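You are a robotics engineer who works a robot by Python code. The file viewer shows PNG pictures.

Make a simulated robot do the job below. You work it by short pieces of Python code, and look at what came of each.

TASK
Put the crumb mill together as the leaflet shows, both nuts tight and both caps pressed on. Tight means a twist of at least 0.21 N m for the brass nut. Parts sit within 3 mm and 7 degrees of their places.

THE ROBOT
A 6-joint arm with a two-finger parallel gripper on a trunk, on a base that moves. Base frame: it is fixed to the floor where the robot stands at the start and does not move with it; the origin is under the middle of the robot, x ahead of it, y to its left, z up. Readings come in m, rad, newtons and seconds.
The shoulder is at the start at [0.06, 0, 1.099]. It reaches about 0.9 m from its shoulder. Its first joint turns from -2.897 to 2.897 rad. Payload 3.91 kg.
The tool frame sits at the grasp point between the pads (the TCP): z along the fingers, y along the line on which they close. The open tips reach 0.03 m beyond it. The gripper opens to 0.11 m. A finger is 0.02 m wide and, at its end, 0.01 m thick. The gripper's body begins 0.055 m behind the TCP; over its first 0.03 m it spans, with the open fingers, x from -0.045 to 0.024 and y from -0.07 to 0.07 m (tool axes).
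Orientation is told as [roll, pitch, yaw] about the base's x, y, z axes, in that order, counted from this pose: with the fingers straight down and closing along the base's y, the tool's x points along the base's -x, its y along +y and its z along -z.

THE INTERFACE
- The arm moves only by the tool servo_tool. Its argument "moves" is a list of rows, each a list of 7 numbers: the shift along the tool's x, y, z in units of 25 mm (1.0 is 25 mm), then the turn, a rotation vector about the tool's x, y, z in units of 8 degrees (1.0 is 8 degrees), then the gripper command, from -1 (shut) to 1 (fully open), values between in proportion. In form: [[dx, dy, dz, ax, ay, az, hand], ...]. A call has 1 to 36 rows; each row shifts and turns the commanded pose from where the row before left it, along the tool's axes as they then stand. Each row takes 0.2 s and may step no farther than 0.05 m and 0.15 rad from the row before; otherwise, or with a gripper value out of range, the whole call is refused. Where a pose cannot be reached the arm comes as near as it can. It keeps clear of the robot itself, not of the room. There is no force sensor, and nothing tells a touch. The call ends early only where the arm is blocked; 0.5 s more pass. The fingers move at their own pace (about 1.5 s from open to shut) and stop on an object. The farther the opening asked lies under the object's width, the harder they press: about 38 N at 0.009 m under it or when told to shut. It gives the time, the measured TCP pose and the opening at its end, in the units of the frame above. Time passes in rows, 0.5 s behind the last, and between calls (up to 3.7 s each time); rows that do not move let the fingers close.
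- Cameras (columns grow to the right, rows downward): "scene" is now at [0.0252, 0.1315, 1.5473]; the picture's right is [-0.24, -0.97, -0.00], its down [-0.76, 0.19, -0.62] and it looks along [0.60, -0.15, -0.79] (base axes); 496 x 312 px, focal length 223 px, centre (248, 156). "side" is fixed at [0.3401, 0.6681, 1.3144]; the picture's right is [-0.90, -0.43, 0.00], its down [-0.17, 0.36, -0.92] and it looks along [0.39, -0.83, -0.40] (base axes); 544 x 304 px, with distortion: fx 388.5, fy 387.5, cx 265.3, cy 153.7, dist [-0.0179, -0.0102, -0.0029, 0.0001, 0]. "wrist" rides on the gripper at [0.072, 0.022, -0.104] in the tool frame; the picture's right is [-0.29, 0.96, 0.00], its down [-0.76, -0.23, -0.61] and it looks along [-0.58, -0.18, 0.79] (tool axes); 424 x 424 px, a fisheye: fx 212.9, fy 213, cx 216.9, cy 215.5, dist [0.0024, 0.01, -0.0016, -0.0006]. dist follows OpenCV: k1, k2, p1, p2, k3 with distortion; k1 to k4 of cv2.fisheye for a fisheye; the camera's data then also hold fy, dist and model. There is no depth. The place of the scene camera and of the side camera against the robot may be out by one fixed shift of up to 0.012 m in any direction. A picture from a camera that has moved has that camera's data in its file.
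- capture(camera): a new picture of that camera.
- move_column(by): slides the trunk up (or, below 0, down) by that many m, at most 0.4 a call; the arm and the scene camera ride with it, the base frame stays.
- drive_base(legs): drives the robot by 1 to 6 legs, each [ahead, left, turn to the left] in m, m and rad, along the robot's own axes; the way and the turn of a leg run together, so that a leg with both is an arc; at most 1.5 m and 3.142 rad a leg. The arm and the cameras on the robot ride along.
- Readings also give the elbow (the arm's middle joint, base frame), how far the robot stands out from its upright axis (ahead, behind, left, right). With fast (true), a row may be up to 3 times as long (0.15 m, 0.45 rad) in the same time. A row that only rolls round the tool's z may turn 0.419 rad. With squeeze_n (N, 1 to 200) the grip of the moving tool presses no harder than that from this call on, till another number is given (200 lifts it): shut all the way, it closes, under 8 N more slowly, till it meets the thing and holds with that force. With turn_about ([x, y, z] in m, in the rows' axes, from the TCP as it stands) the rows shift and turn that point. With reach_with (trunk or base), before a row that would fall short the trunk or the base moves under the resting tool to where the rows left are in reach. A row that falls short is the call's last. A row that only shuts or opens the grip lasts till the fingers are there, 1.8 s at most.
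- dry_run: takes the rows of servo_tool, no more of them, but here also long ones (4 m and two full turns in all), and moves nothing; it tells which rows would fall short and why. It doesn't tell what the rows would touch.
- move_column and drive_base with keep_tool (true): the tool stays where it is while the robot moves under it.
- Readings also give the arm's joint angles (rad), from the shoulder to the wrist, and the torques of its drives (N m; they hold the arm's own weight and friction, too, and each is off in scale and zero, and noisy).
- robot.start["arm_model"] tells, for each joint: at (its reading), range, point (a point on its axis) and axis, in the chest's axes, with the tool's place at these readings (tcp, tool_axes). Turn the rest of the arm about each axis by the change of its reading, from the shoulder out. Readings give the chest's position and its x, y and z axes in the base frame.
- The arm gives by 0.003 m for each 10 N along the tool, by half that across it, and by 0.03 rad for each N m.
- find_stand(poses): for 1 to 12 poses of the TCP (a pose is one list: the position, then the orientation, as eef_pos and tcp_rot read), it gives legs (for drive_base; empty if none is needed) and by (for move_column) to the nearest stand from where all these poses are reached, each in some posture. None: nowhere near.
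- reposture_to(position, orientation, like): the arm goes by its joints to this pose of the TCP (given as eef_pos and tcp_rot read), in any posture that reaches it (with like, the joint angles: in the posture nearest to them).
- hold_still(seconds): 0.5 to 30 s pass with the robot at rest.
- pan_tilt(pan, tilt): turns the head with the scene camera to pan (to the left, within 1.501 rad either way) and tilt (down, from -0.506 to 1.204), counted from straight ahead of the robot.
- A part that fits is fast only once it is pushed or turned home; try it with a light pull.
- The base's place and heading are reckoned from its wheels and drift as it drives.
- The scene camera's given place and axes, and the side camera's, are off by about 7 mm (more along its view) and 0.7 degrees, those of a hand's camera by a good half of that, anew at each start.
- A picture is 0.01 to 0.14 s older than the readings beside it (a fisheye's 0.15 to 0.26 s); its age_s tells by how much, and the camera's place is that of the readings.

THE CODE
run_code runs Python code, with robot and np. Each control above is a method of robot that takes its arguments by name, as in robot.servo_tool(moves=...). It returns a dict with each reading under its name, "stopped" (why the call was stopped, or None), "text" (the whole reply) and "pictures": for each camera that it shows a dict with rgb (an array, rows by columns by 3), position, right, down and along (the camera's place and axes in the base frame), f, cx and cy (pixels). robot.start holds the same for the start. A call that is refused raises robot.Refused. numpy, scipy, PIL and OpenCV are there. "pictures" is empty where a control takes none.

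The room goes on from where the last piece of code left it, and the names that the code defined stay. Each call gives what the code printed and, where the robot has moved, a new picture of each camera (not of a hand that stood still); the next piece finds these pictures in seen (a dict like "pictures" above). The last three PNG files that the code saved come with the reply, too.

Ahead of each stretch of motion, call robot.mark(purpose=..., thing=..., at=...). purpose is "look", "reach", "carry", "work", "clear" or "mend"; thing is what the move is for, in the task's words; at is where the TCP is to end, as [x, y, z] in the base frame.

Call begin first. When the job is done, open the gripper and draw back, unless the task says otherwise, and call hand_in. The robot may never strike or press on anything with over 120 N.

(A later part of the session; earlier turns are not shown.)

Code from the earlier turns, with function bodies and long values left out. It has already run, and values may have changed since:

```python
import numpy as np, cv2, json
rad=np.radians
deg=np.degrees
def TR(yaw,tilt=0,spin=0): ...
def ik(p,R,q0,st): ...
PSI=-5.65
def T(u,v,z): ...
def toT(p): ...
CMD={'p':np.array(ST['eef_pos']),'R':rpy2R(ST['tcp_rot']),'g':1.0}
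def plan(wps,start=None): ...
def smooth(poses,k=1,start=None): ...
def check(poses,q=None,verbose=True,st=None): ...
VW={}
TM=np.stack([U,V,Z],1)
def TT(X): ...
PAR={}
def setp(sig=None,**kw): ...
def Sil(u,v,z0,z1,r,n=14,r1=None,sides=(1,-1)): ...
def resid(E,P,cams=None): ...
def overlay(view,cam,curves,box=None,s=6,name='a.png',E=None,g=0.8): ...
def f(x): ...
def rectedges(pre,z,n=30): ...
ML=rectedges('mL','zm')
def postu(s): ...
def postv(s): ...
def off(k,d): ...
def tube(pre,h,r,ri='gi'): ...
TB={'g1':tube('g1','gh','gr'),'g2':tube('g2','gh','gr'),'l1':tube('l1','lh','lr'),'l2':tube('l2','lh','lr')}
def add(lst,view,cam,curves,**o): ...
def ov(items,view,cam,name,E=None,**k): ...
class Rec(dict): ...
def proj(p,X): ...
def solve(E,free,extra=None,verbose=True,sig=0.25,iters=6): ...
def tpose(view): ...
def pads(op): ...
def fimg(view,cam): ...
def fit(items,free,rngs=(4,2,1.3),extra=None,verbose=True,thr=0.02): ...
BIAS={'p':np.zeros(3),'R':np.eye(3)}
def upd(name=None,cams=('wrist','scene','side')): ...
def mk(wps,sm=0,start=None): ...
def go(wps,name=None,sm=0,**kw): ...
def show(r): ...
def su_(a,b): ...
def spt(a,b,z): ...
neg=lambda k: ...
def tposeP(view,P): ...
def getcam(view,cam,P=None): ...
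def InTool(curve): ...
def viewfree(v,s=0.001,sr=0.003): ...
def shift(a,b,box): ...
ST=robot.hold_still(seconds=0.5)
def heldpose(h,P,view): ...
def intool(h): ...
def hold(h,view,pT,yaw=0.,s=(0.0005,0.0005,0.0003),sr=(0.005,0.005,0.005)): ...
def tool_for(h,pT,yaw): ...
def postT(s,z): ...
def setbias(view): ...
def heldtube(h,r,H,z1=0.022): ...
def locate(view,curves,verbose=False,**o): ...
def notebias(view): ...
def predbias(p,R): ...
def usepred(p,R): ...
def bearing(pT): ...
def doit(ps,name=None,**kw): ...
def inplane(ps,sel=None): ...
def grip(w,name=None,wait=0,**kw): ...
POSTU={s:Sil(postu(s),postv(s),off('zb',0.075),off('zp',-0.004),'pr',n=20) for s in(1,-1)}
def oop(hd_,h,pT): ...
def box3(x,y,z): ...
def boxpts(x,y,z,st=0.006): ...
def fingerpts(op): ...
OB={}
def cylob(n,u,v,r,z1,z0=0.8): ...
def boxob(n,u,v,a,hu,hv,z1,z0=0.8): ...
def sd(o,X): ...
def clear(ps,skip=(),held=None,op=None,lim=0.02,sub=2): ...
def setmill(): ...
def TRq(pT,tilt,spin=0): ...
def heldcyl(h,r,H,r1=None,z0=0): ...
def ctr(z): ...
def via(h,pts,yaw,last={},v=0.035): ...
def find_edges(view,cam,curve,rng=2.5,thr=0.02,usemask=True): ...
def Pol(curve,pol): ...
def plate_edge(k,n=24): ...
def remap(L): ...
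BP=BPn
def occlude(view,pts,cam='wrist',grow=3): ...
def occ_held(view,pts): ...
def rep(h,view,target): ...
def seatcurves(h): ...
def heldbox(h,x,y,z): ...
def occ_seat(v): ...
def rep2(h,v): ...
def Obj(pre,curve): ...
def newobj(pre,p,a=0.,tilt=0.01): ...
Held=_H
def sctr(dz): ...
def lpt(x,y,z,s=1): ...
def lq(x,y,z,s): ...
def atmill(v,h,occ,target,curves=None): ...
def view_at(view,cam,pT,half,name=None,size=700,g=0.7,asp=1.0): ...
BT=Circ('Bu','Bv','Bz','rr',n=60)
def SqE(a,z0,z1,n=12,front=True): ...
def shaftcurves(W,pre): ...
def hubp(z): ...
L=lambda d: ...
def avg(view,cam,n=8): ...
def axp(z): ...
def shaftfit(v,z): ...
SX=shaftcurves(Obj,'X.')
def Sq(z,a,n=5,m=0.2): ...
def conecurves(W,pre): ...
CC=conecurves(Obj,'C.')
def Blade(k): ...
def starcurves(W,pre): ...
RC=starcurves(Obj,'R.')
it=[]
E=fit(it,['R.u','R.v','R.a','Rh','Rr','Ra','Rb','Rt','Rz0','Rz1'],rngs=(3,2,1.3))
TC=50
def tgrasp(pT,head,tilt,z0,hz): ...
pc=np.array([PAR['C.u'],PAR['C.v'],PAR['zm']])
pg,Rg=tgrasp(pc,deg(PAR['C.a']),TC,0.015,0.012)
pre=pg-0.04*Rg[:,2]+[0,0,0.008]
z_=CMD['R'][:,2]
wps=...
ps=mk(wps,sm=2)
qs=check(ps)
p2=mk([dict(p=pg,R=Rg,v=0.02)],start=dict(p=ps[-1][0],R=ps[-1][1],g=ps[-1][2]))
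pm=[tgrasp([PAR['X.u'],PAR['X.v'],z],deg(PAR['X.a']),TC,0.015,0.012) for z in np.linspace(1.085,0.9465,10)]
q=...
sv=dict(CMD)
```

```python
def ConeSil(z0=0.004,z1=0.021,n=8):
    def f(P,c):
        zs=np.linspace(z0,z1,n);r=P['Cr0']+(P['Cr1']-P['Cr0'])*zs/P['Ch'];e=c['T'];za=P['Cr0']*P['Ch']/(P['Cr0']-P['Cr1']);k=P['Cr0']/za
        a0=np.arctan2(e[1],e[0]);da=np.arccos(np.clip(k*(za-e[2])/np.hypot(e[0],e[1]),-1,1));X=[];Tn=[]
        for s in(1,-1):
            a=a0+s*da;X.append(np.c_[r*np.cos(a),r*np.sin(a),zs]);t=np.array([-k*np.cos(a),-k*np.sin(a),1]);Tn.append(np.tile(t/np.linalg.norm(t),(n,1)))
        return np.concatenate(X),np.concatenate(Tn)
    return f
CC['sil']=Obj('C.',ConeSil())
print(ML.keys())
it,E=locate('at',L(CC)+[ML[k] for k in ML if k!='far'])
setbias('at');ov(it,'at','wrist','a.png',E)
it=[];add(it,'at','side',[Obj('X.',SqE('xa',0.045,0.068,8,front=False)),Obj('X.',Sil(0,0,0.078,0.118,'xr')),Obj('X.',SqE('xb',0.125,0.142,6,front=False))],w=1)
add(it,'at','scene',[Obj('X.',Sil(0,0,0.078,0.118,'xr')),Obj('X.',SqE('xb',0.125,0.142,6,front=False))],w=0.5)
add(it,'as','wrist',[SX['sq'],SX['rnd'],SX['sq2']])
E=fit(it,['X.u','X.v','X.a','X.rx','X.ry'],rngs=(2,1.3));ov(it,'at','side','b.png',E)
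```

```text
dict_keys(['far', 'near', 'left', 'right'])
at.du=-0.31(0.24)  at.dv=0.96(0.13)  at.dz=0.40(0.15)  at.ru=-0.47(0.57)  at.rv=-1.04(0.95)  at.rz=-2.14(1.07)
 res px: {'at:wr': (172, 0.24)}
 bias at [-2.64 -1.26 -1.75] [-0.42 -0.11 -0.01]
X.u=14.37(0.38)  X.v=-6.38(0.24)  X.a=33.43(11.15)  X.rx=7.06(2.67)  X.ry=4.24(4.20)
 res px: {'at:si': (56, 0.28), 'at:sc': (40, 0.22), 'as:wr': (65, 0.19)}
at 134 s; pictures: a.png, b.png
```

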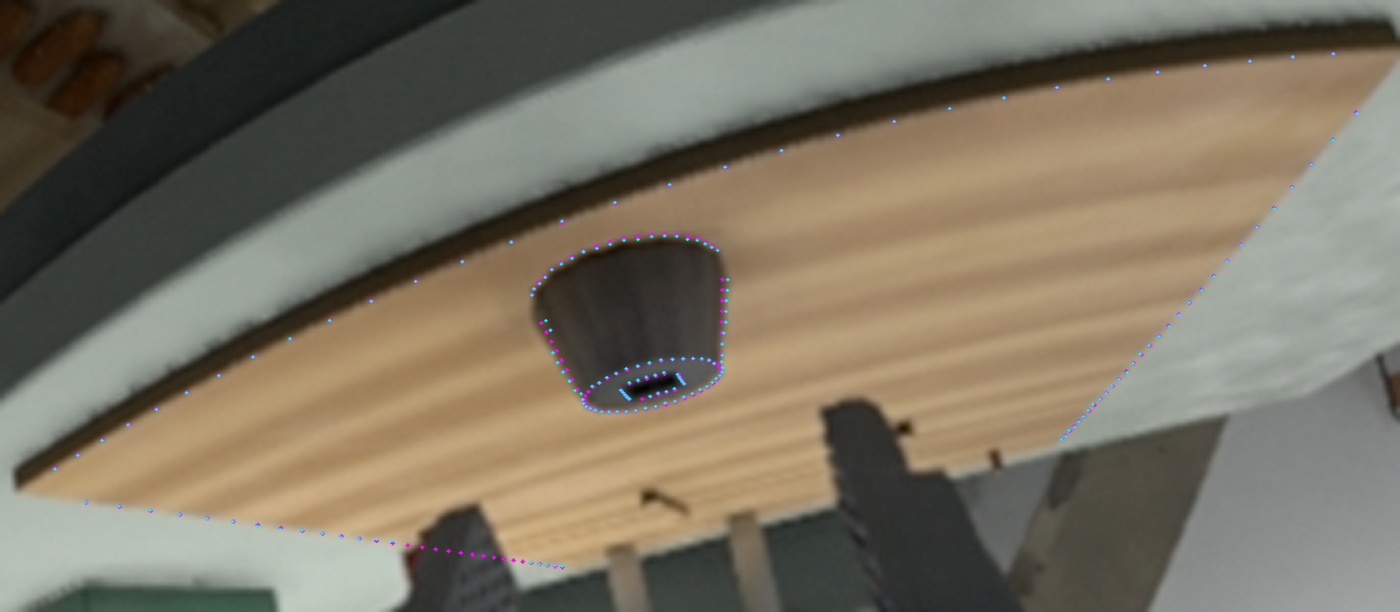

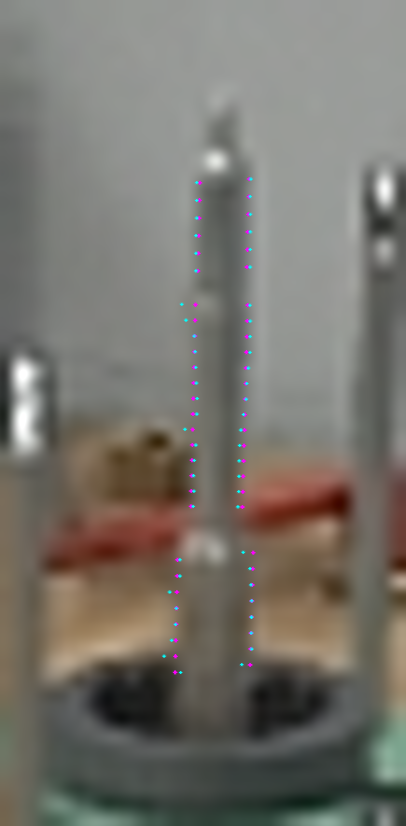

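```python
BIAS['p']=TM@np.array([-0.0018,-0.0012,-0.0013])
ps=mk([dict(p=pg,R=Rg,v=0.016,w=0.05,wait=1)])
ps+=[(ps[-1][0],ps[-1][1],-1)]*2
doit(ps,'au')
it,E=locate('au',[CC['bot']]+[ML[k] for k in ML if k!='far'])
overlay('au','wrist',L(CC),name='a.png',E=E);view_at('au','wrist',pc+[0,0,0.012],0.035,'b.png',size=800,g=0.5);
```

```text
t 136.0 open 0.033 stopped None q [-1.11, 0.932, 0.0, 1.792, 1.59, -0.794, -0.559] tau [2.24, -17.05, 0.24, -2.74, -0.7, -1.07, 0.22]
 err(T) mm [-2.  -1.1 -2.5] rot deg [-0.38  0.2  -0.17] T [-0.1276  0.3706  0.8861]
au.du=-0.39(0.29)  au.dv=0.88(0.18)  au.dz=-1.71(0.14)  au.ru=0.95(0.53)  au.rv=-0.93(1.11)  au.rz=-0.62(1.27)
 res px: {'au:wr': (93, 0.34)}
at 136 s; pictures: scene, wrist, side, a.png, b.png
```

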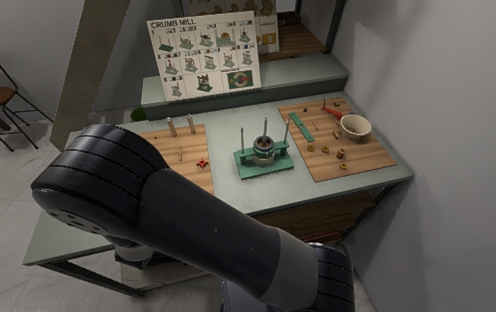

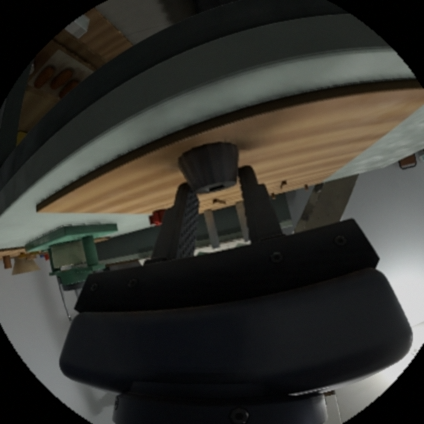

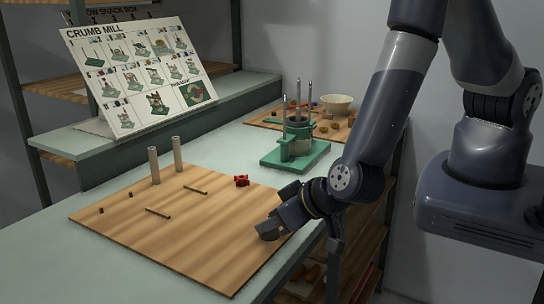

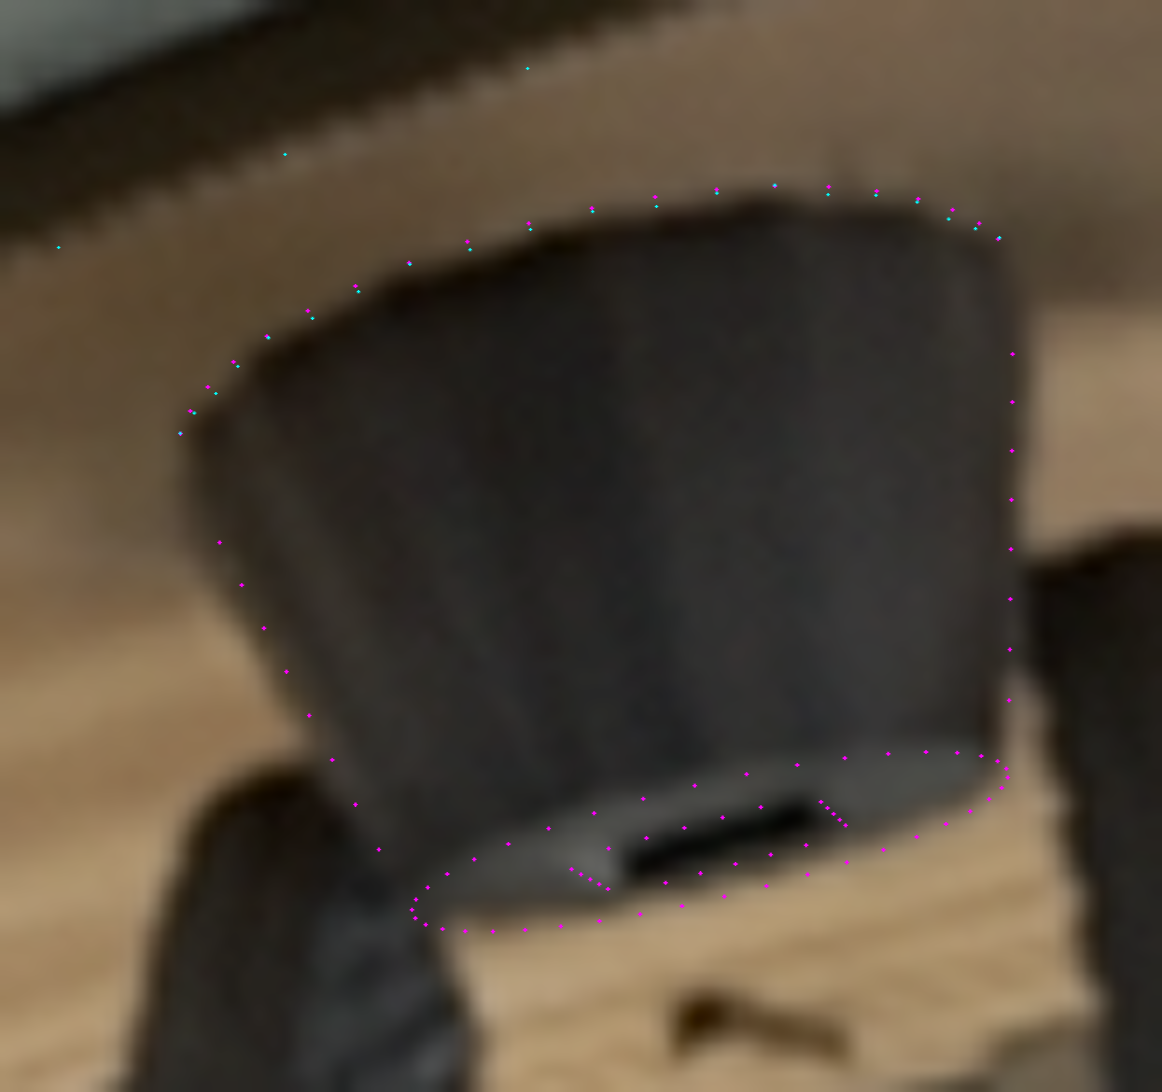

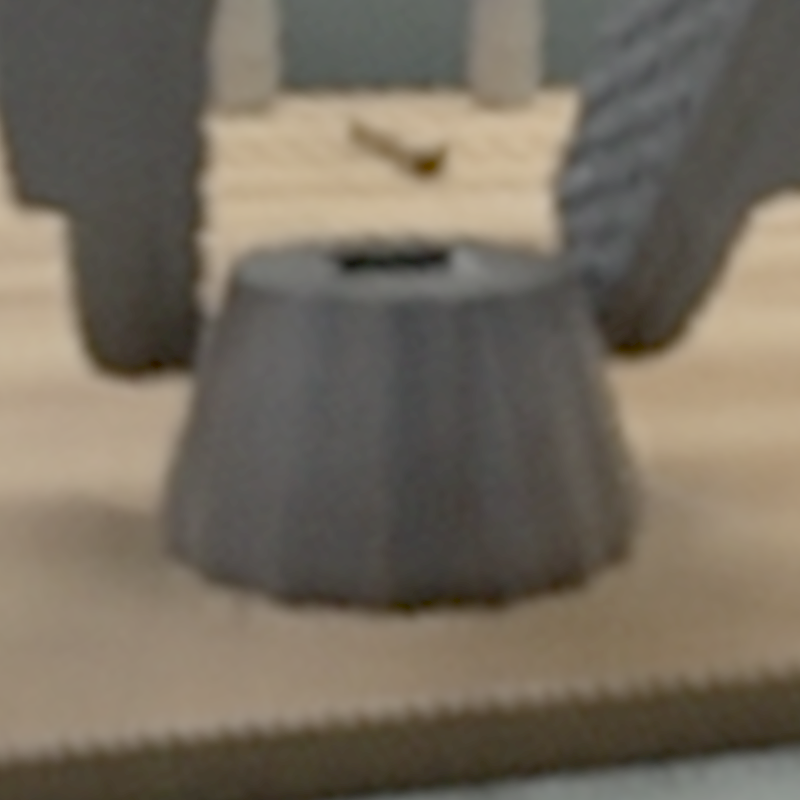

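```python
it,E=locate('au',L(CC)+[ML[k] for k in ML if k!='far'])
ks=hold('hk','au',pc,PAR['C.a'],s=(0.0007,0.0007,0.0007),sr=(0.03,0.03,0.03))
HK=conecurves(Held,'hk');HK['sil']=Held('hk',ConeSil())
it=[];add(it,'au','wrist',L(HK)+[ML[k] for k in ML if k!='far']+L(TB['l1'])[:0])
E=fit(it,viewfree('au',0.001,0.002)+ks,rngs=(2,1.3))
overlay('au','wrist',L(HK),name='a.png',E=E,g=0.6);rep('hk','au',pc);setbias('au');print(intool('hk'))
```

```text
au.du=-0.53(0.24)  au.dv=0.87(0.13)  au.dz=-1.60(0.09)  au.ru=1.11(0.51)  au.rv=-0.42(0.99)  au.rz=-0.69(1.24)
 res px: {'au:wr': (133, 0.31)}
held hk origin in tool [ 0.0227 -0.      0.0339]
au.du=-0.06(0.32)  au.dv=0.21(0.63)  au.dz=-1.68(0.14)  au.ru=1.71(0.90)  au.rv=-1.32(1.12)  au.rz=-0.04(1.53)  hk.x=0.75(0.37)  hk.y=-0.33(0.19)  hk.z=-0.13(0.11)  hk.rx=-9.83(7.13)  hk.ry=2.43(5.09)  hk.rz=19.23(26.26)
 res px: {'au:wr': (132, 0.28)}
hk - place mm [ 1.22 -1.03 -0.2 ] axis [0.0024 0.009  1.    ] yaw -4.57
 bias au [-1.03 -1.84 -1.13] [-0.32  0.14 -0.19]
(array([ 0.0223, -0.0004,  0.0345]), array([[-0.6447,  0.0229, -0.7641],
       [ 0.023 ,  0.9997,  0.0105],
       [ 0.7641, -0.0108, -0.645 ]]))
at 136 s; pictures: a.png
```

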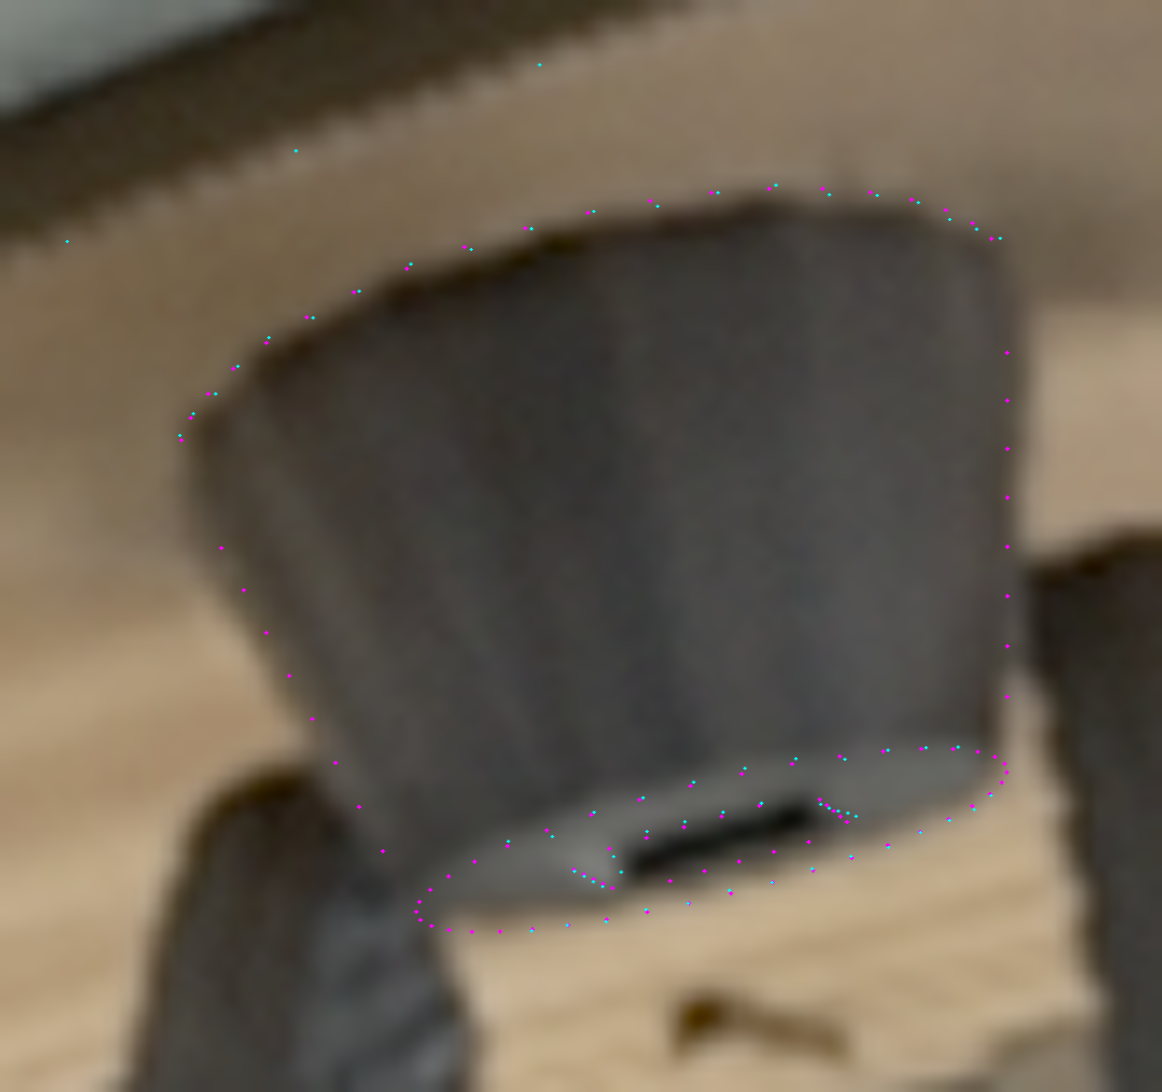

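```python
setp(Cz=0.005)
def ConeSil(z0=0.008,z1=0.021,n=8):
    def f(P,c):
        zs=np.linspace(z0,z1,n);k=(P['Cr0']-P['Cr1'])/(P['Ch']-P['Cz']);r=P['Cr1']+k*(P['Ch']-zs);e=c['T'];za=P['Ch']+P['Cr1']/k
        a0=np.arctan2(e[1],e[0]);da=np.arccos(np.clip(k*(za-e[2])/np.hypot(e[0],e[1]),-1,1));X=[];Tn=[]
        for s in(1,-1):
            a=a0+s*da;X.append(np.c_[r*np.cos(a),r*np.sin(a),zs]);t=np.array([-k*np.cos(a),-k*np.sin(a),1]);Tn.append(np.tile(t/np.linalg.norm(t),(n,1)))
        return np.concatenate(X),np.concatenate(Tn)
    return f
CC['sil']=Obj('C.',ConeSil());HK['sil']=Held('hk',ConeSil())
it=[]
for v in('ag','ah','at','au'): add(it,v,'wrist',L(CC))
for v in('at','au'): add(it,v,'wrist',[ML[k] for k in ML if k!='far'])
E=fit(it,['C.u','C.v','C.a','Ch','Cr0','Cr1','Cz']+viewfree('at')+viewfree('au'),rngs=(3,2,1.3))
pc=np.array([PAR['C.u'],PAR['C.v'],PAR['zm']])
ks=hold('hk','au',pc,PAR['C.a'],s=(0.0007,0.0005,0.0007),sr=(0.02,0.02,0.02));setbias('au')
overlay('au','wrist',L(HK),name='a.png',E=E,g=0.6)
HKp=heldcyl('hk',0.0212,0.0245,r1=0.016)
def shp(z): # point of the shaft's axis at height z
    d=z-PAR['X.z'];return np.array([PAR['X.u']+PAR['X.ry']*d,PAR['X.v']-PAR['X.rx']*d,z])
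def tool_inplane(h,pT):
    y=0.
    for _ in range(4):
        p,R=tool_for(h,pT,y);z=TM.T@R[:,2];y+=rad(bearing(toT(p))+0.05)-np.arctan2(z[1],z[0])
    return p,R,y
OB.pop('cone',None)
p1,R1=tool_for('hk',pc+[0,0,0.032],PAR['C.a'])
b0=dict(BIAS)
wps=[dict(p=p1,R=R1,v=0.012,ease=False)]
for pt,hd in[([-0.105,0.27,0.93],3),([-0.085,0.16,0.985],11),([-0.06,0.075,1.045],None),([-0.02,0.015,1.083],None)]:
    p,R=(tool_for('hk',pt,rad(hd)) if hd is not None else tool_inplane('hk',pt)[:2]);wps.append(dict(p=p,R=R,ease=False,v=0.04))
ps=mk(wps)
BIAS.update(p=TM@np.array([0.0005,-0.001,0.0005]),R=np.eye(3))
p,R,y=tool_inplane('hk',shp(1.081));print(deg(y),toT(p))
ps=smooth(ps+mk([dict(p=p,R=R,v=0.02,wait=2)],start=dict(p=ps[-1][0],R=ps[-1][1],g=-1)),2)
ps=inplane(ps,lambda i,p,R:toT(p)[1]<0.10)
qs=check(ps);clear(ps,held=HKp,op=0.033)
for i,((p,R,g),q) in enumerate(zip(ps,qs)):
    z=TM.T@R[:,2];print(i,toT(p).round(4),'head %.1f tilt %.1f bear %.1f'%(deg(np.arctan2(z[1],z[0])),deg(np.arccos(-z[2])),bearing(toT(p))),q.round(2))
```

```text
C.u=-116.03(0.06)  C.v=369.16(0.07)  C.a=-90.65(13.65)  Ch=24.30(0.08)  Cr0=20.97(0.08)  Cr1=14.70(0.05)  Cz=5.52(0.37)  at.du=-0.30(0.24)  at.dv=0.88(0.14)  at.dz=0.31(0.15)  at.ru=-0.31(0.59)  at.rv=-1.58(1.00)  at.rz=-2.54(1.15)  au.du=-0.12(0.25)  au.dv=0.69(0.13)  au.dz=-1.83(0.11)  au.ru=1.15(0.51)  au.rv=-1.87(1.09)  au.rz=-0.68(1.41)
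 res px: {'ag:wr': (96, 0.29), 'ah:wr': (94, 0.2), 'at:wr': (173, 0.16), 'au:wr': (137, 0.25)}
held hk origin in tool [ 0.0228 -0.0001  0.0334]
 bias au [-1.09 -1.37 -1.27] [-0.35  0.11 -0.22]
-5.381407151793507 [ 0.0044 -0.0063  1.12  ]
rows 21 worst ik err 0.0000 q end [ 0.1   0.19  0.    1.96  0.03  0.12 -0.03] min [-1.11  0.08  0.    1.8  -0.08 -0.79 -0.62] max [0.1  0.9  0.   2.3  1.62 0.12 0.08] max dq 0.45
 clear mm: {'held-shaft': (7.0, 17), 'held-table': (8.3, 0), 'fing-shaft': (19.5, 18)}
0 [-0.1257  0.3717  0.8993] head -5.4 tilt 49.9 bear 45.1 [-1.11  0.9   0.    1.8   1.61 -0.79 -0.58]
1 [-0.1254  0.3696  0.9103] head -5.2 tilt 49.9 bear 44.9 [-1.11  0.87  0.    1.81  1.62 -0.79 -0.61]
2 [-0.1243  0.3592  0.9228] head -4.3 tilt 49.9 bear 43.9 [-1.09  0.82  0.    1.85  1.6  -0.78 -0.62]
3 [-0.1218  0.3361  0.9375] head -2.5 tilt 49.9 bear 41.5 [-1.04  0.75  0.    1.93  1.51 -0.74 -0.6 ]
4 [-0.1183  0.305   0.9535] head 0.1 tilt 49.9 bear 38.0 [-0.97  0.67  0.    2.04  1.38 -0.7  -0.56]
5 [-0.1142  0.2732  0.9692] head 2.6 tilt 49.9 bear 34.2 [-0.89  0.58  0.    2.13  1.24 -0.65 -0.53]
6 [-0.1096  0.2435  0.9838] head 4.8 tilt 49.9 bear 30.3 [-0.79  0.5   0.    2.2   1.1  -0.59 -0.51]
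7 [-0.1046  0.2153  0.9977] head 6.8 tilt 49.9 bear 26.3 [-0.67  0.42  0.    2.25  0.94 -0.52 -0.49]
8 [-0.0994  0.1874  1.0119] head 8.6 tilt 49.9 bear 22.2 [-0.55  0.34  0.    2.29  0.77 -0.44 -0.45]
9 [-0.0933  0.1595  1.0276] head 9.4 tilt 49.9 bear 18.0 [-0.42  0.27  0.    2.3   0.61 -0.34 -0.41]
10 [-0.086   0.1315  1.0456] head 8.7 tilt 49.9 bear 13.6 [-0.3   0.19  0.    2.29  0.48 -0.24 -0.37]
11 [-0.0776  0.1041  1.0648] head 7.0 tilt 49.9 bear 9.3 [-0.19  0.13  0.    2.26  0.37 -0.13 -0.31]
12 [-0.0678  0.0788  1.0825] head 5.4 tilt 49.9 bear 5.3 [-0.09  0.09  0.    2.22 -0.08 -0.05  0.08]
13 [-0.056   0.0566  1.0975] head 2.0 tilt 49.9 bear 2.0 [-0.03  0.08  0.    2.17  0.19  0.02 -0.19]
14 [-0.0432  0.0374  1.1097] head -0.7 tilt 49.9 bear -0.7 [ 0.01  0.08  0.    2.12  0.05  0.07 -0.05]
15 [-0.0307  0.0218  1.118 ] head -2.8 tilt 49.9 bear -2.8 [ 0.05  0.1   0.    2.07  0.03  0.1  -0.03]
16 [-0.0188  0.0105  1.1211] head -4.2 tilt 49.8 bear -4.2 [ 0.07  0.13  0.    2.03  0.03  0.12 -0.03]
17 [-0.0079  0.0026  1.1208] head -5.1 tilt 49.8 bear -5.2 [ 0.09  0.16  0.    2.    0.03  0.12 -0.03]
18 [-0.0001 -0.0026  1.1199] head -5.7 tilt 49.8 bear -5.7 [ 0.1   0.18  0.    1.98  0.03  0.12 -0.03]
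19 [ 0.0032 -0.0049  1.1195] head -5.9 tilt 49.8 bear -6.0 [ 0.1   0.19  0.    1.97  0.03  0.12 -0.03]
20 [ 0.0039 -0.0053  1.1195] head -6.0 tilt 49.8 bear -6.0 [ 0.1   0.19  0.    1.96  0.03  0.12 -0.03]
at 136 s; pictures: a.png
```

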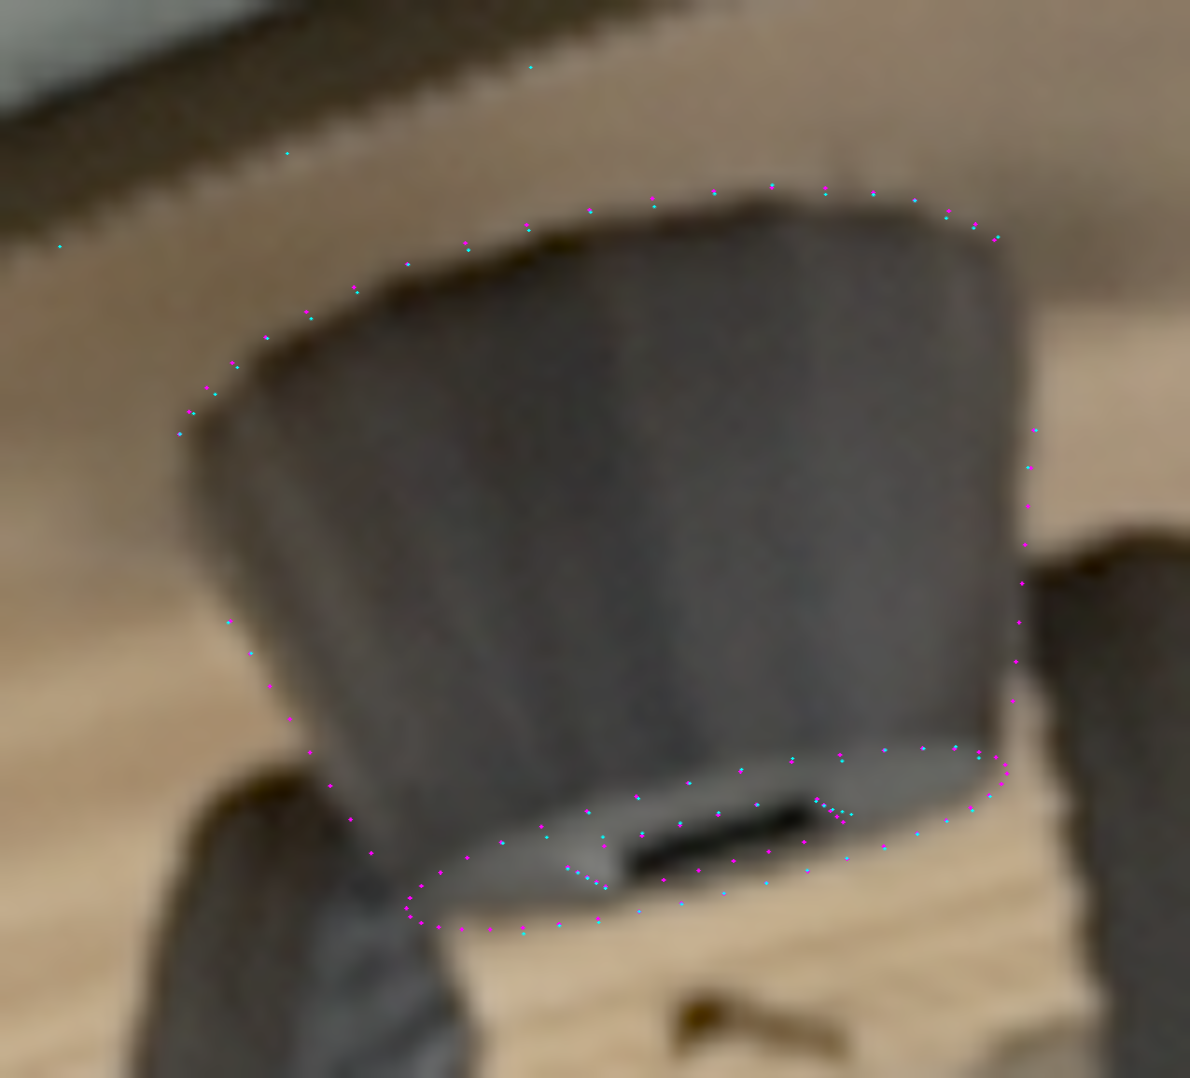

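```python
robot.mark(purpose='carry',thing='cone',at=[float(x) for x in tool_for('hk',shp(0.9465),PAR['X.a'])[0]])
doit(ps,'av')
occ_held('av',HKp)
SX['pin']=Obj('X.',Sil(0,0,0.149,0.155,'xp',4))
it,E=locate('av',L(POSTU)+[BT]+[BP['far']])
overlay('av','wrist',L(HK)+L(SX),name='a.png',g=0.6);ov(it,'av','wrist','b.png',E)
setbias('av');rep('hk','av',shp(1.081))
```

```text
t 141.4 open 0.033 stopped None q [0.106, 0.188, 0.0, 1.965, 0.021, 0.122, -0.023] tau [1.34, -9.35, 0.1, -7.46, -0.35, -1.13, 0.22]
 err(T) mm [-2.  -1.6 -1.5] rot deg [0.07 0.15 0.02] T [ 0.0019 -0.0068  1.118 ]
av.du=0.32(0.22)  av.dv=-1.13(0.22)  av.dz=0.18(0.28)  av.ru=-0.91(1.38)  av.rv=1.18(1.23)  av.rz=0.10(1.53)
 res px: {'av:wr': (144, 0.13)}
 bias av [-0.42 -1.87  0.7 ] [ 0.07  0.22 -0.02]
hk - place mm [-1.07 -0.83  0.15] axis [ 0.004  -0.0004  1.    ] yaw -5.24
at 141 s; pictures: scene, wrist, side, a.png, b.png
```

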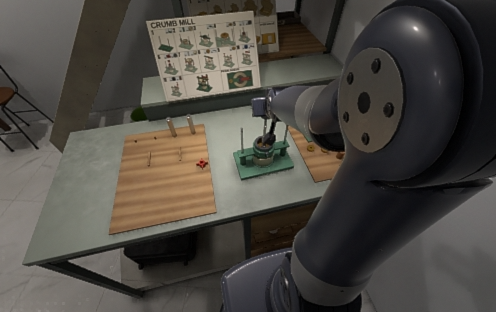

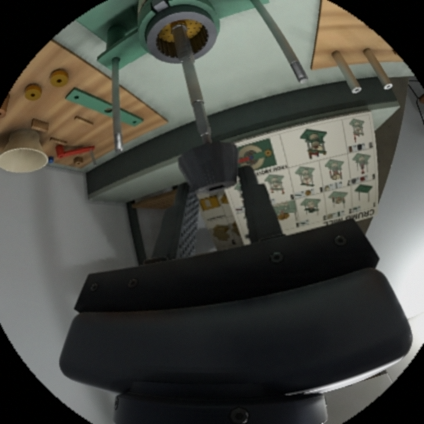

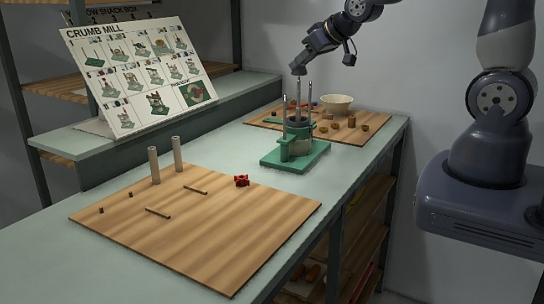

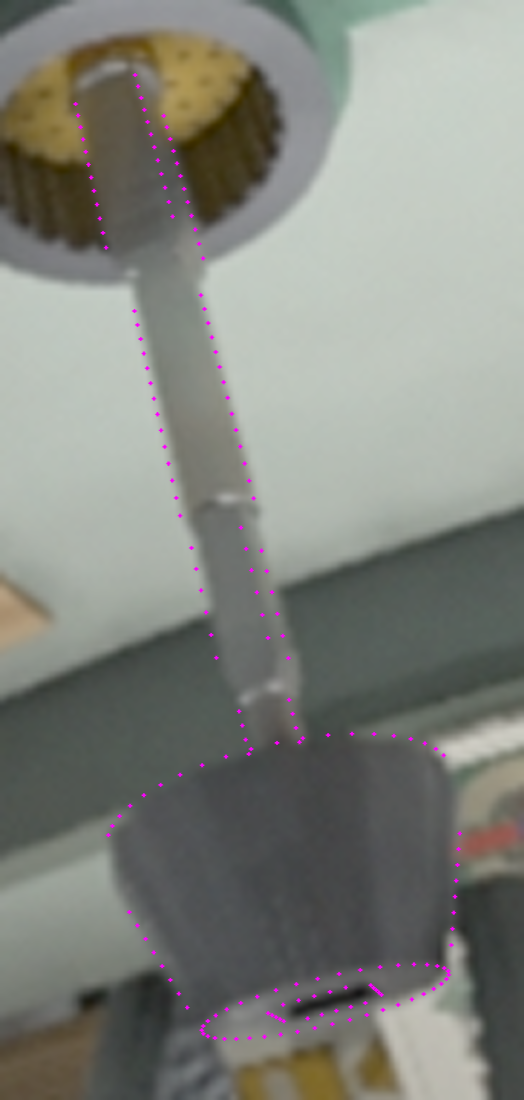

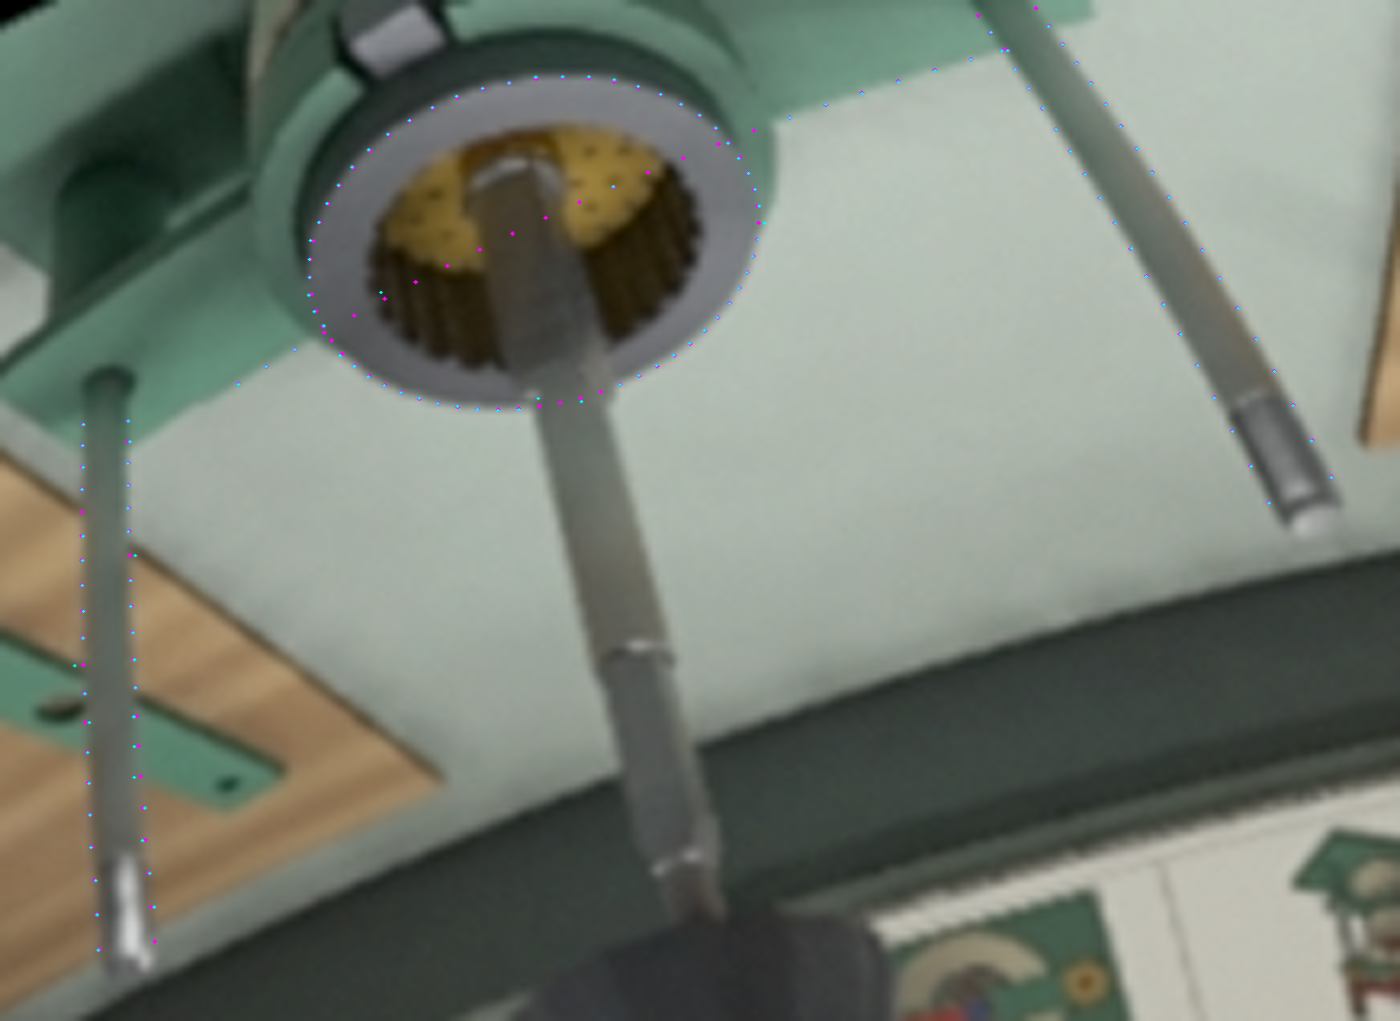

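```python
SXs=[Obj('X.',SqE('xa',0.045,0.068,8,front=False)),Obj('X.',Sil(0,0,0.078,0.118,'xr')),Obj('X.',SqE('xb',0.125,0.142,6,front=False))]
it=[];add(it,'av','wrist',L(POSTU)+[BT]+[SX['sq'],SX['rnd'],SX['sq2'],SX['pin']]+[HK['top'],HK['bot'],HK['sil'],HK['sq']])
add(it,'av','side',SXs,w=1);add(it,'at','side',SXs,w=1)
add(it,'as','wrist',L(POSTU)+[BT]+[SX['sq'],SX['rnd'],SX['sq2']])
E=fit(it,viewfree('av')+viewfree('as')+['X.u','X.v','X.a','X.rx','X.ry']+ks,rngs=(2,1.3))
overlay('av','wrist',L(HK)+L(SX),name='a.png',g=0.6,E=E)
setbias('av');rep('hk','av',shp(1.081));print(shp(1.0755),shp(1.04),shp(0.99))
view_at('av','side',shp(1.07),0.05,'b.png',size=700);
```

```text
av.du=0.07(0.32)  av.dv=-1.36(0.23)  av.dz=0.24(0.30)  av.ru=0.50(1.46)  av.rv=-0.25(2.26)  av.rz=0.29(2.08)  as.du=1.09(0.17)  as.dv=-0.36(0.08)  as.dz=-0.20(0.13)  as.ru=-1.23(1.29)  as.rv=2.01(1.99)  as.rz=-2.42(1.81)  X.u=14.47(0.31)  X.v=-6.42(0.19)  X.a=30.83(9.23)  X.rx=2.96(2.10)  X.ry=0.90(3.25)  hk.x=0.99(0.34)  hk.y=-0.33(0.12)  hk.z=-0.19(0.09)  hk.rx=-10.24(5.54)  hk.ry=4.53(4.92)  hk.rz=-0.13(18.95)
 res px: {'av:wr': (277, 0.16), 'av:si': (56, 0.26), 'at:si': (56, 0.28), 'as:wr': (187, 0.18)}
 bias av [-0.67 -2.1   0.76] [ 0.15  0.14 -0.01]
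hk - place mm [ 0.14 -2.06  0.04] axis [0.008  0.008  0.9999] yaw -5.24
[ 0.0146 -0.0069  1.0755] [ 0.0146 -0.0068  1.04  ] [ 0.0145 -0.0066  0.99  ]
at 141 s; pictures: a.png, b.png
```

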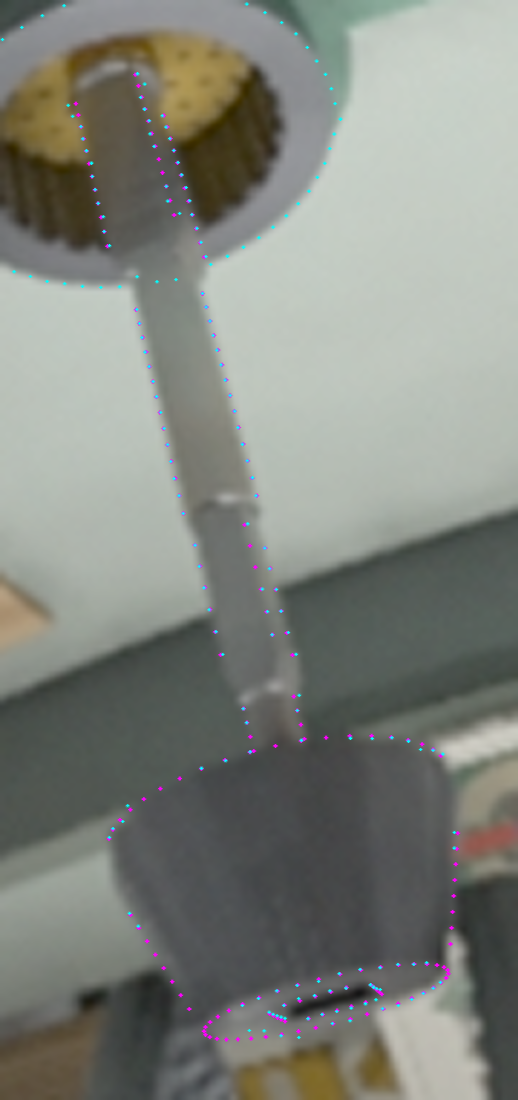

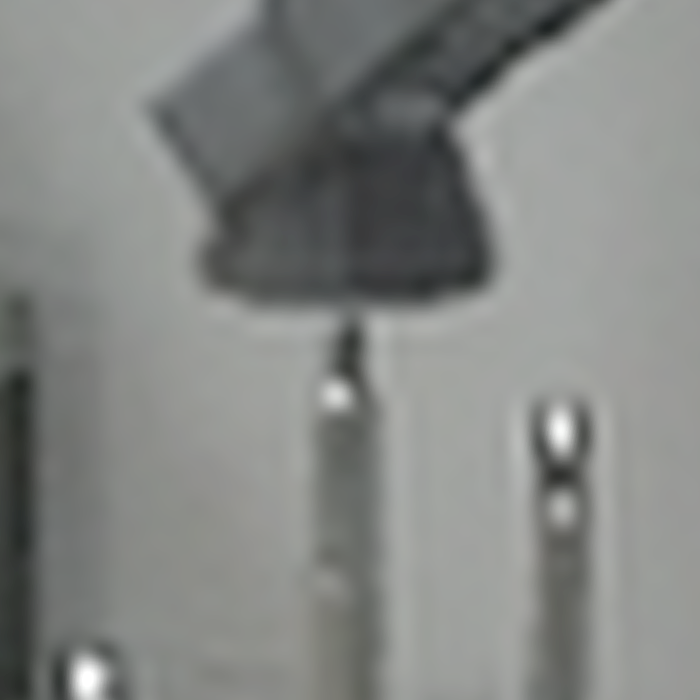

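```python
HKf=Held('hk',Sil(0,0,0.002,0.006,'Cr0',4));HKs=Held('hk',ConeSil(0.007,0.010,3))
it2=list(it);add(it2,'av','side',[HKf,HKs],w=1.5)
E=fit(it2,viewfree('av')+viewfree('as')+['X.u','X.v','X.a','X.rx','X.ry']+ks,rngs=(2,1.3))
for e,r in zip(E,resid(E,PAR)):
    if e['cam']=='side' and e['view']=='av': print(np.round(r,2))
ov(it2,'av','side','b.png',E)
setbias('av');rep('hk','av',shp(1.081));print(intool('hk'))
```

```text
av.du=0.68(0.26)  av.dv=-1.20(0.22)  av.dz=0.36(0.27)  av.ru=-0.24(1.44)  av.rv=3.34(1.96)  av.rz=-0.56(2.03)  as.du=1.17(0.16)  as.dv=-0.31(0.08)  as.dz=-0.22(0.13)  as.ru=-1.82(1.29)  as.rv=2.46(1.99)  as.rz=-3.00(1.79)  X.u=14.44(0.31)  X.v=-6.45(0.19)  X.a=30.19(9.21)  X.rx=1.18(2.03)  X.ry=0.12(3.23)  hk.x=1.79(0.25)  hk.y=-0.48(0.12)  hk.z=-0.34(0.08)  hk.rx=-11.87(5.50)  hk.ry=0.36(4.78)  hk.rz=0.83(18.89)
 res px: {'av:wr': (276, 0.17), 'av:si': (70, 0.24), 'at:si': (56, 0.27), 'as:wr': (186, 0.2)}
[ 0.63 -0.08 -0.01  0.01  0.05  0.13  0.19  0.66 -0.39 -0.54  0.33  0.08  0.01  0.56 -0.18 -0.16]
[ 0.34  0.32  0.32  0.32  0.35  0.29  0.11 -0.03 -0.03 -0.12 -0.21 -0.2  -0.16 -0.09 -0.14 -0.15 -0.1  -0.16 -0.23  0.47 -0.18 -0.17 -0.12 -0.09  0.04  0.06
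  0.2   0.93]
[-0.17 -0.14 -0.13 -0.09 -0.05 -0.03  0.17  0.19  0.21  0.19  0.22  0.25]
[-0.09 -0.03  0.08  0.17  0.21  0.18  0.09 -0.06]
[-0.01 -0.06 -0.05 -0.09  0.2   0.72]
 bias av [-0.07 -1.95  0.88] [ 0.11  0.35 -0.06]
hk - place mm [ 1.53 -2.42 -0.04] axis [0.0076 0.0107 0.9999] yaw -5.23
(array([ 0.0219, -0.0006,  0.035 ]), array([[-0.6453,  0.0185, -0.7637],
       [ 0.0136,  0.9998,  0.0127],
       [ 0.7638, -0.0022, -0.6455]]))
at 141 s; pictures: b.png
```

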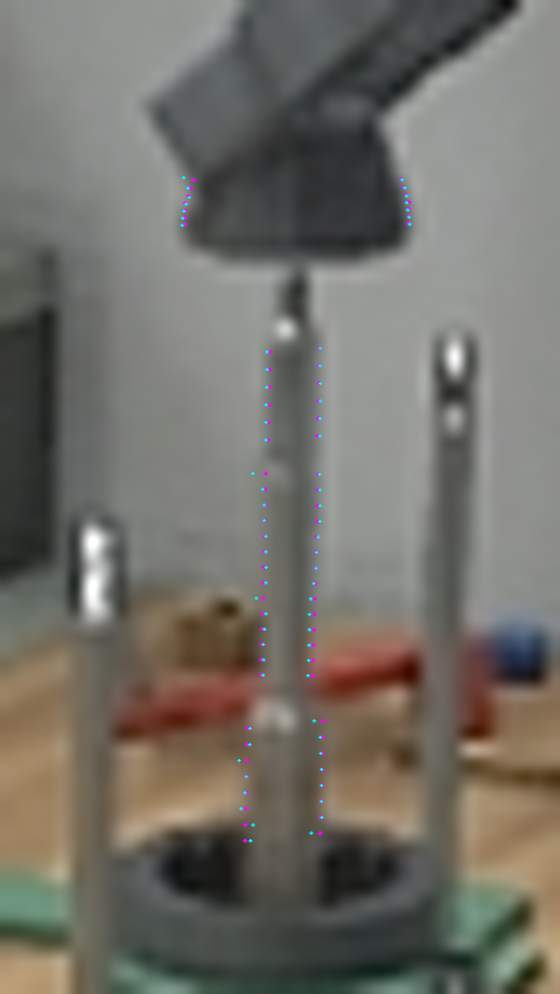

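```python
PAR['hk.x']=0.0014
def down_inplane(h,pts,v=0.012,vl=0.012,wait=2):
    "held thing's origin through pts, hand in the arm's plane"
    wps=[]
    for i,pt in enumerate(pts):
        po,Ro=intool(h);z=TM.T@CMD['R'][:,2];tl=deg(np.arccos(-z[2]));p=CMD['p']
        for _ in range(4):
            R=TRq(toT(p),tl);p=TT(np.array(pt))-BIAS['R']@R@po-BIAS['p']
        last=i==len(pts)-1
        wps.append(dict(p=p,R=R,v=vl if last else v,ease=last,wait=wait if last else 0))
    return inplane(plan(wps))
ps=down_inplane('hk',[shp(1.076),shp(1.0445)],v=0.005);qs=check(ps);print(qs.round(2))
doit(ps,'aw')
def conefit(v,z,cur=None,side=True):
    occ_held(v,HKp)
    it=[];add(it,v,'wrist',L(POSTU)+[BT]+[BP['far']])
    E=fit(it,viewfree(v,0.002,0.003),rngs=(4,2),verbose=False)
    add(it,v,'wrist',cur or [SX['sq'],SX['rnd']],w=1.5)
    if side: add(it,v,'side',[HKf,HKs],w=1.5)
    E=fit(it,viewfree(v,0.001,0.003),rngs=(2,1.3))
    setbias(v);rep('hk',v,shp(z))
    overlay(v,'wrist',L(HK)+[SX['sq'],SX['rnd'],BT],name='a.png',g=0.6,E=E);overlay(v,'side',[HKf,HKs]+SXs,name='b.png',E=E)
conefit('aw',1.0445)
```

```text
rows 8 worst ik err 0.0000 q end [ 0.1   0.27  0.    2.02 -0.05 -0.01  0.05] min [ 0.1   0.19  0.    1.97 -0.05 -0.01 -0.1 ] max [0.1  0.27 0.   2.02 0.1  0.11 0.05] max dq 0.15
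[[ 0.1   0.19  0.    1.97  0.01  0.11 -0.01]
 [ 0.1   0.2   0.    1.98  0.01  0.1  -0.01]
 [ 0.1   0.21  0.    1.99  0.01  0.07 -0.01]
 [ 0.1   0.23  0.    2.    0.02  0.04 -0.02]
 [ 0.1   0.25  0.    2.01  0.1   0.01 -0.1 ]
 [ 0.1   0.27  0.    2.02 -0.05 -0.01  0.05]
 [ 0.1   0.27  0.    2.02 -0.05 -0.01  0.05]
 [ 0.1   0.27  0.    2.02 -0.05 -0.01  0.05]]
t 143.1 open 0.033 stopped None q [0.099, 0.269, 0.0, 2.014, 0.093, -0.007, -0.096] tau [2.04, -9.5, 0.12, -7.03, -0.37, -1.12, 0.2]
 err(T) mm [-0.5 -0.6 -0.5] rot deg [-0.21  0.27  0.02] T [ 0.0022 -0.0035  1.0825]
aw.du=0.93(0.14)  aw.dv=0.14(0.11)  aw.dz=1.11(0.21)  aw.ru=1.72(1.08)  aw.rv=-0.20(1.20)  aw.rz=-1.92(1.39)
 res px: {'aw:wr': (202, 0.18), 'aw:si': (14, 0.22)}
 bias aw [ 0.35 -1.01  0.81] [-0.13  0.23 -0.01]
hk - place mm [ 0.49  0.78 -0.03] axis [0.0055 0.0149 0.9999] yaw -4.91
at 143 s; pictures: scene, wrist, side, a.png, b.png
```

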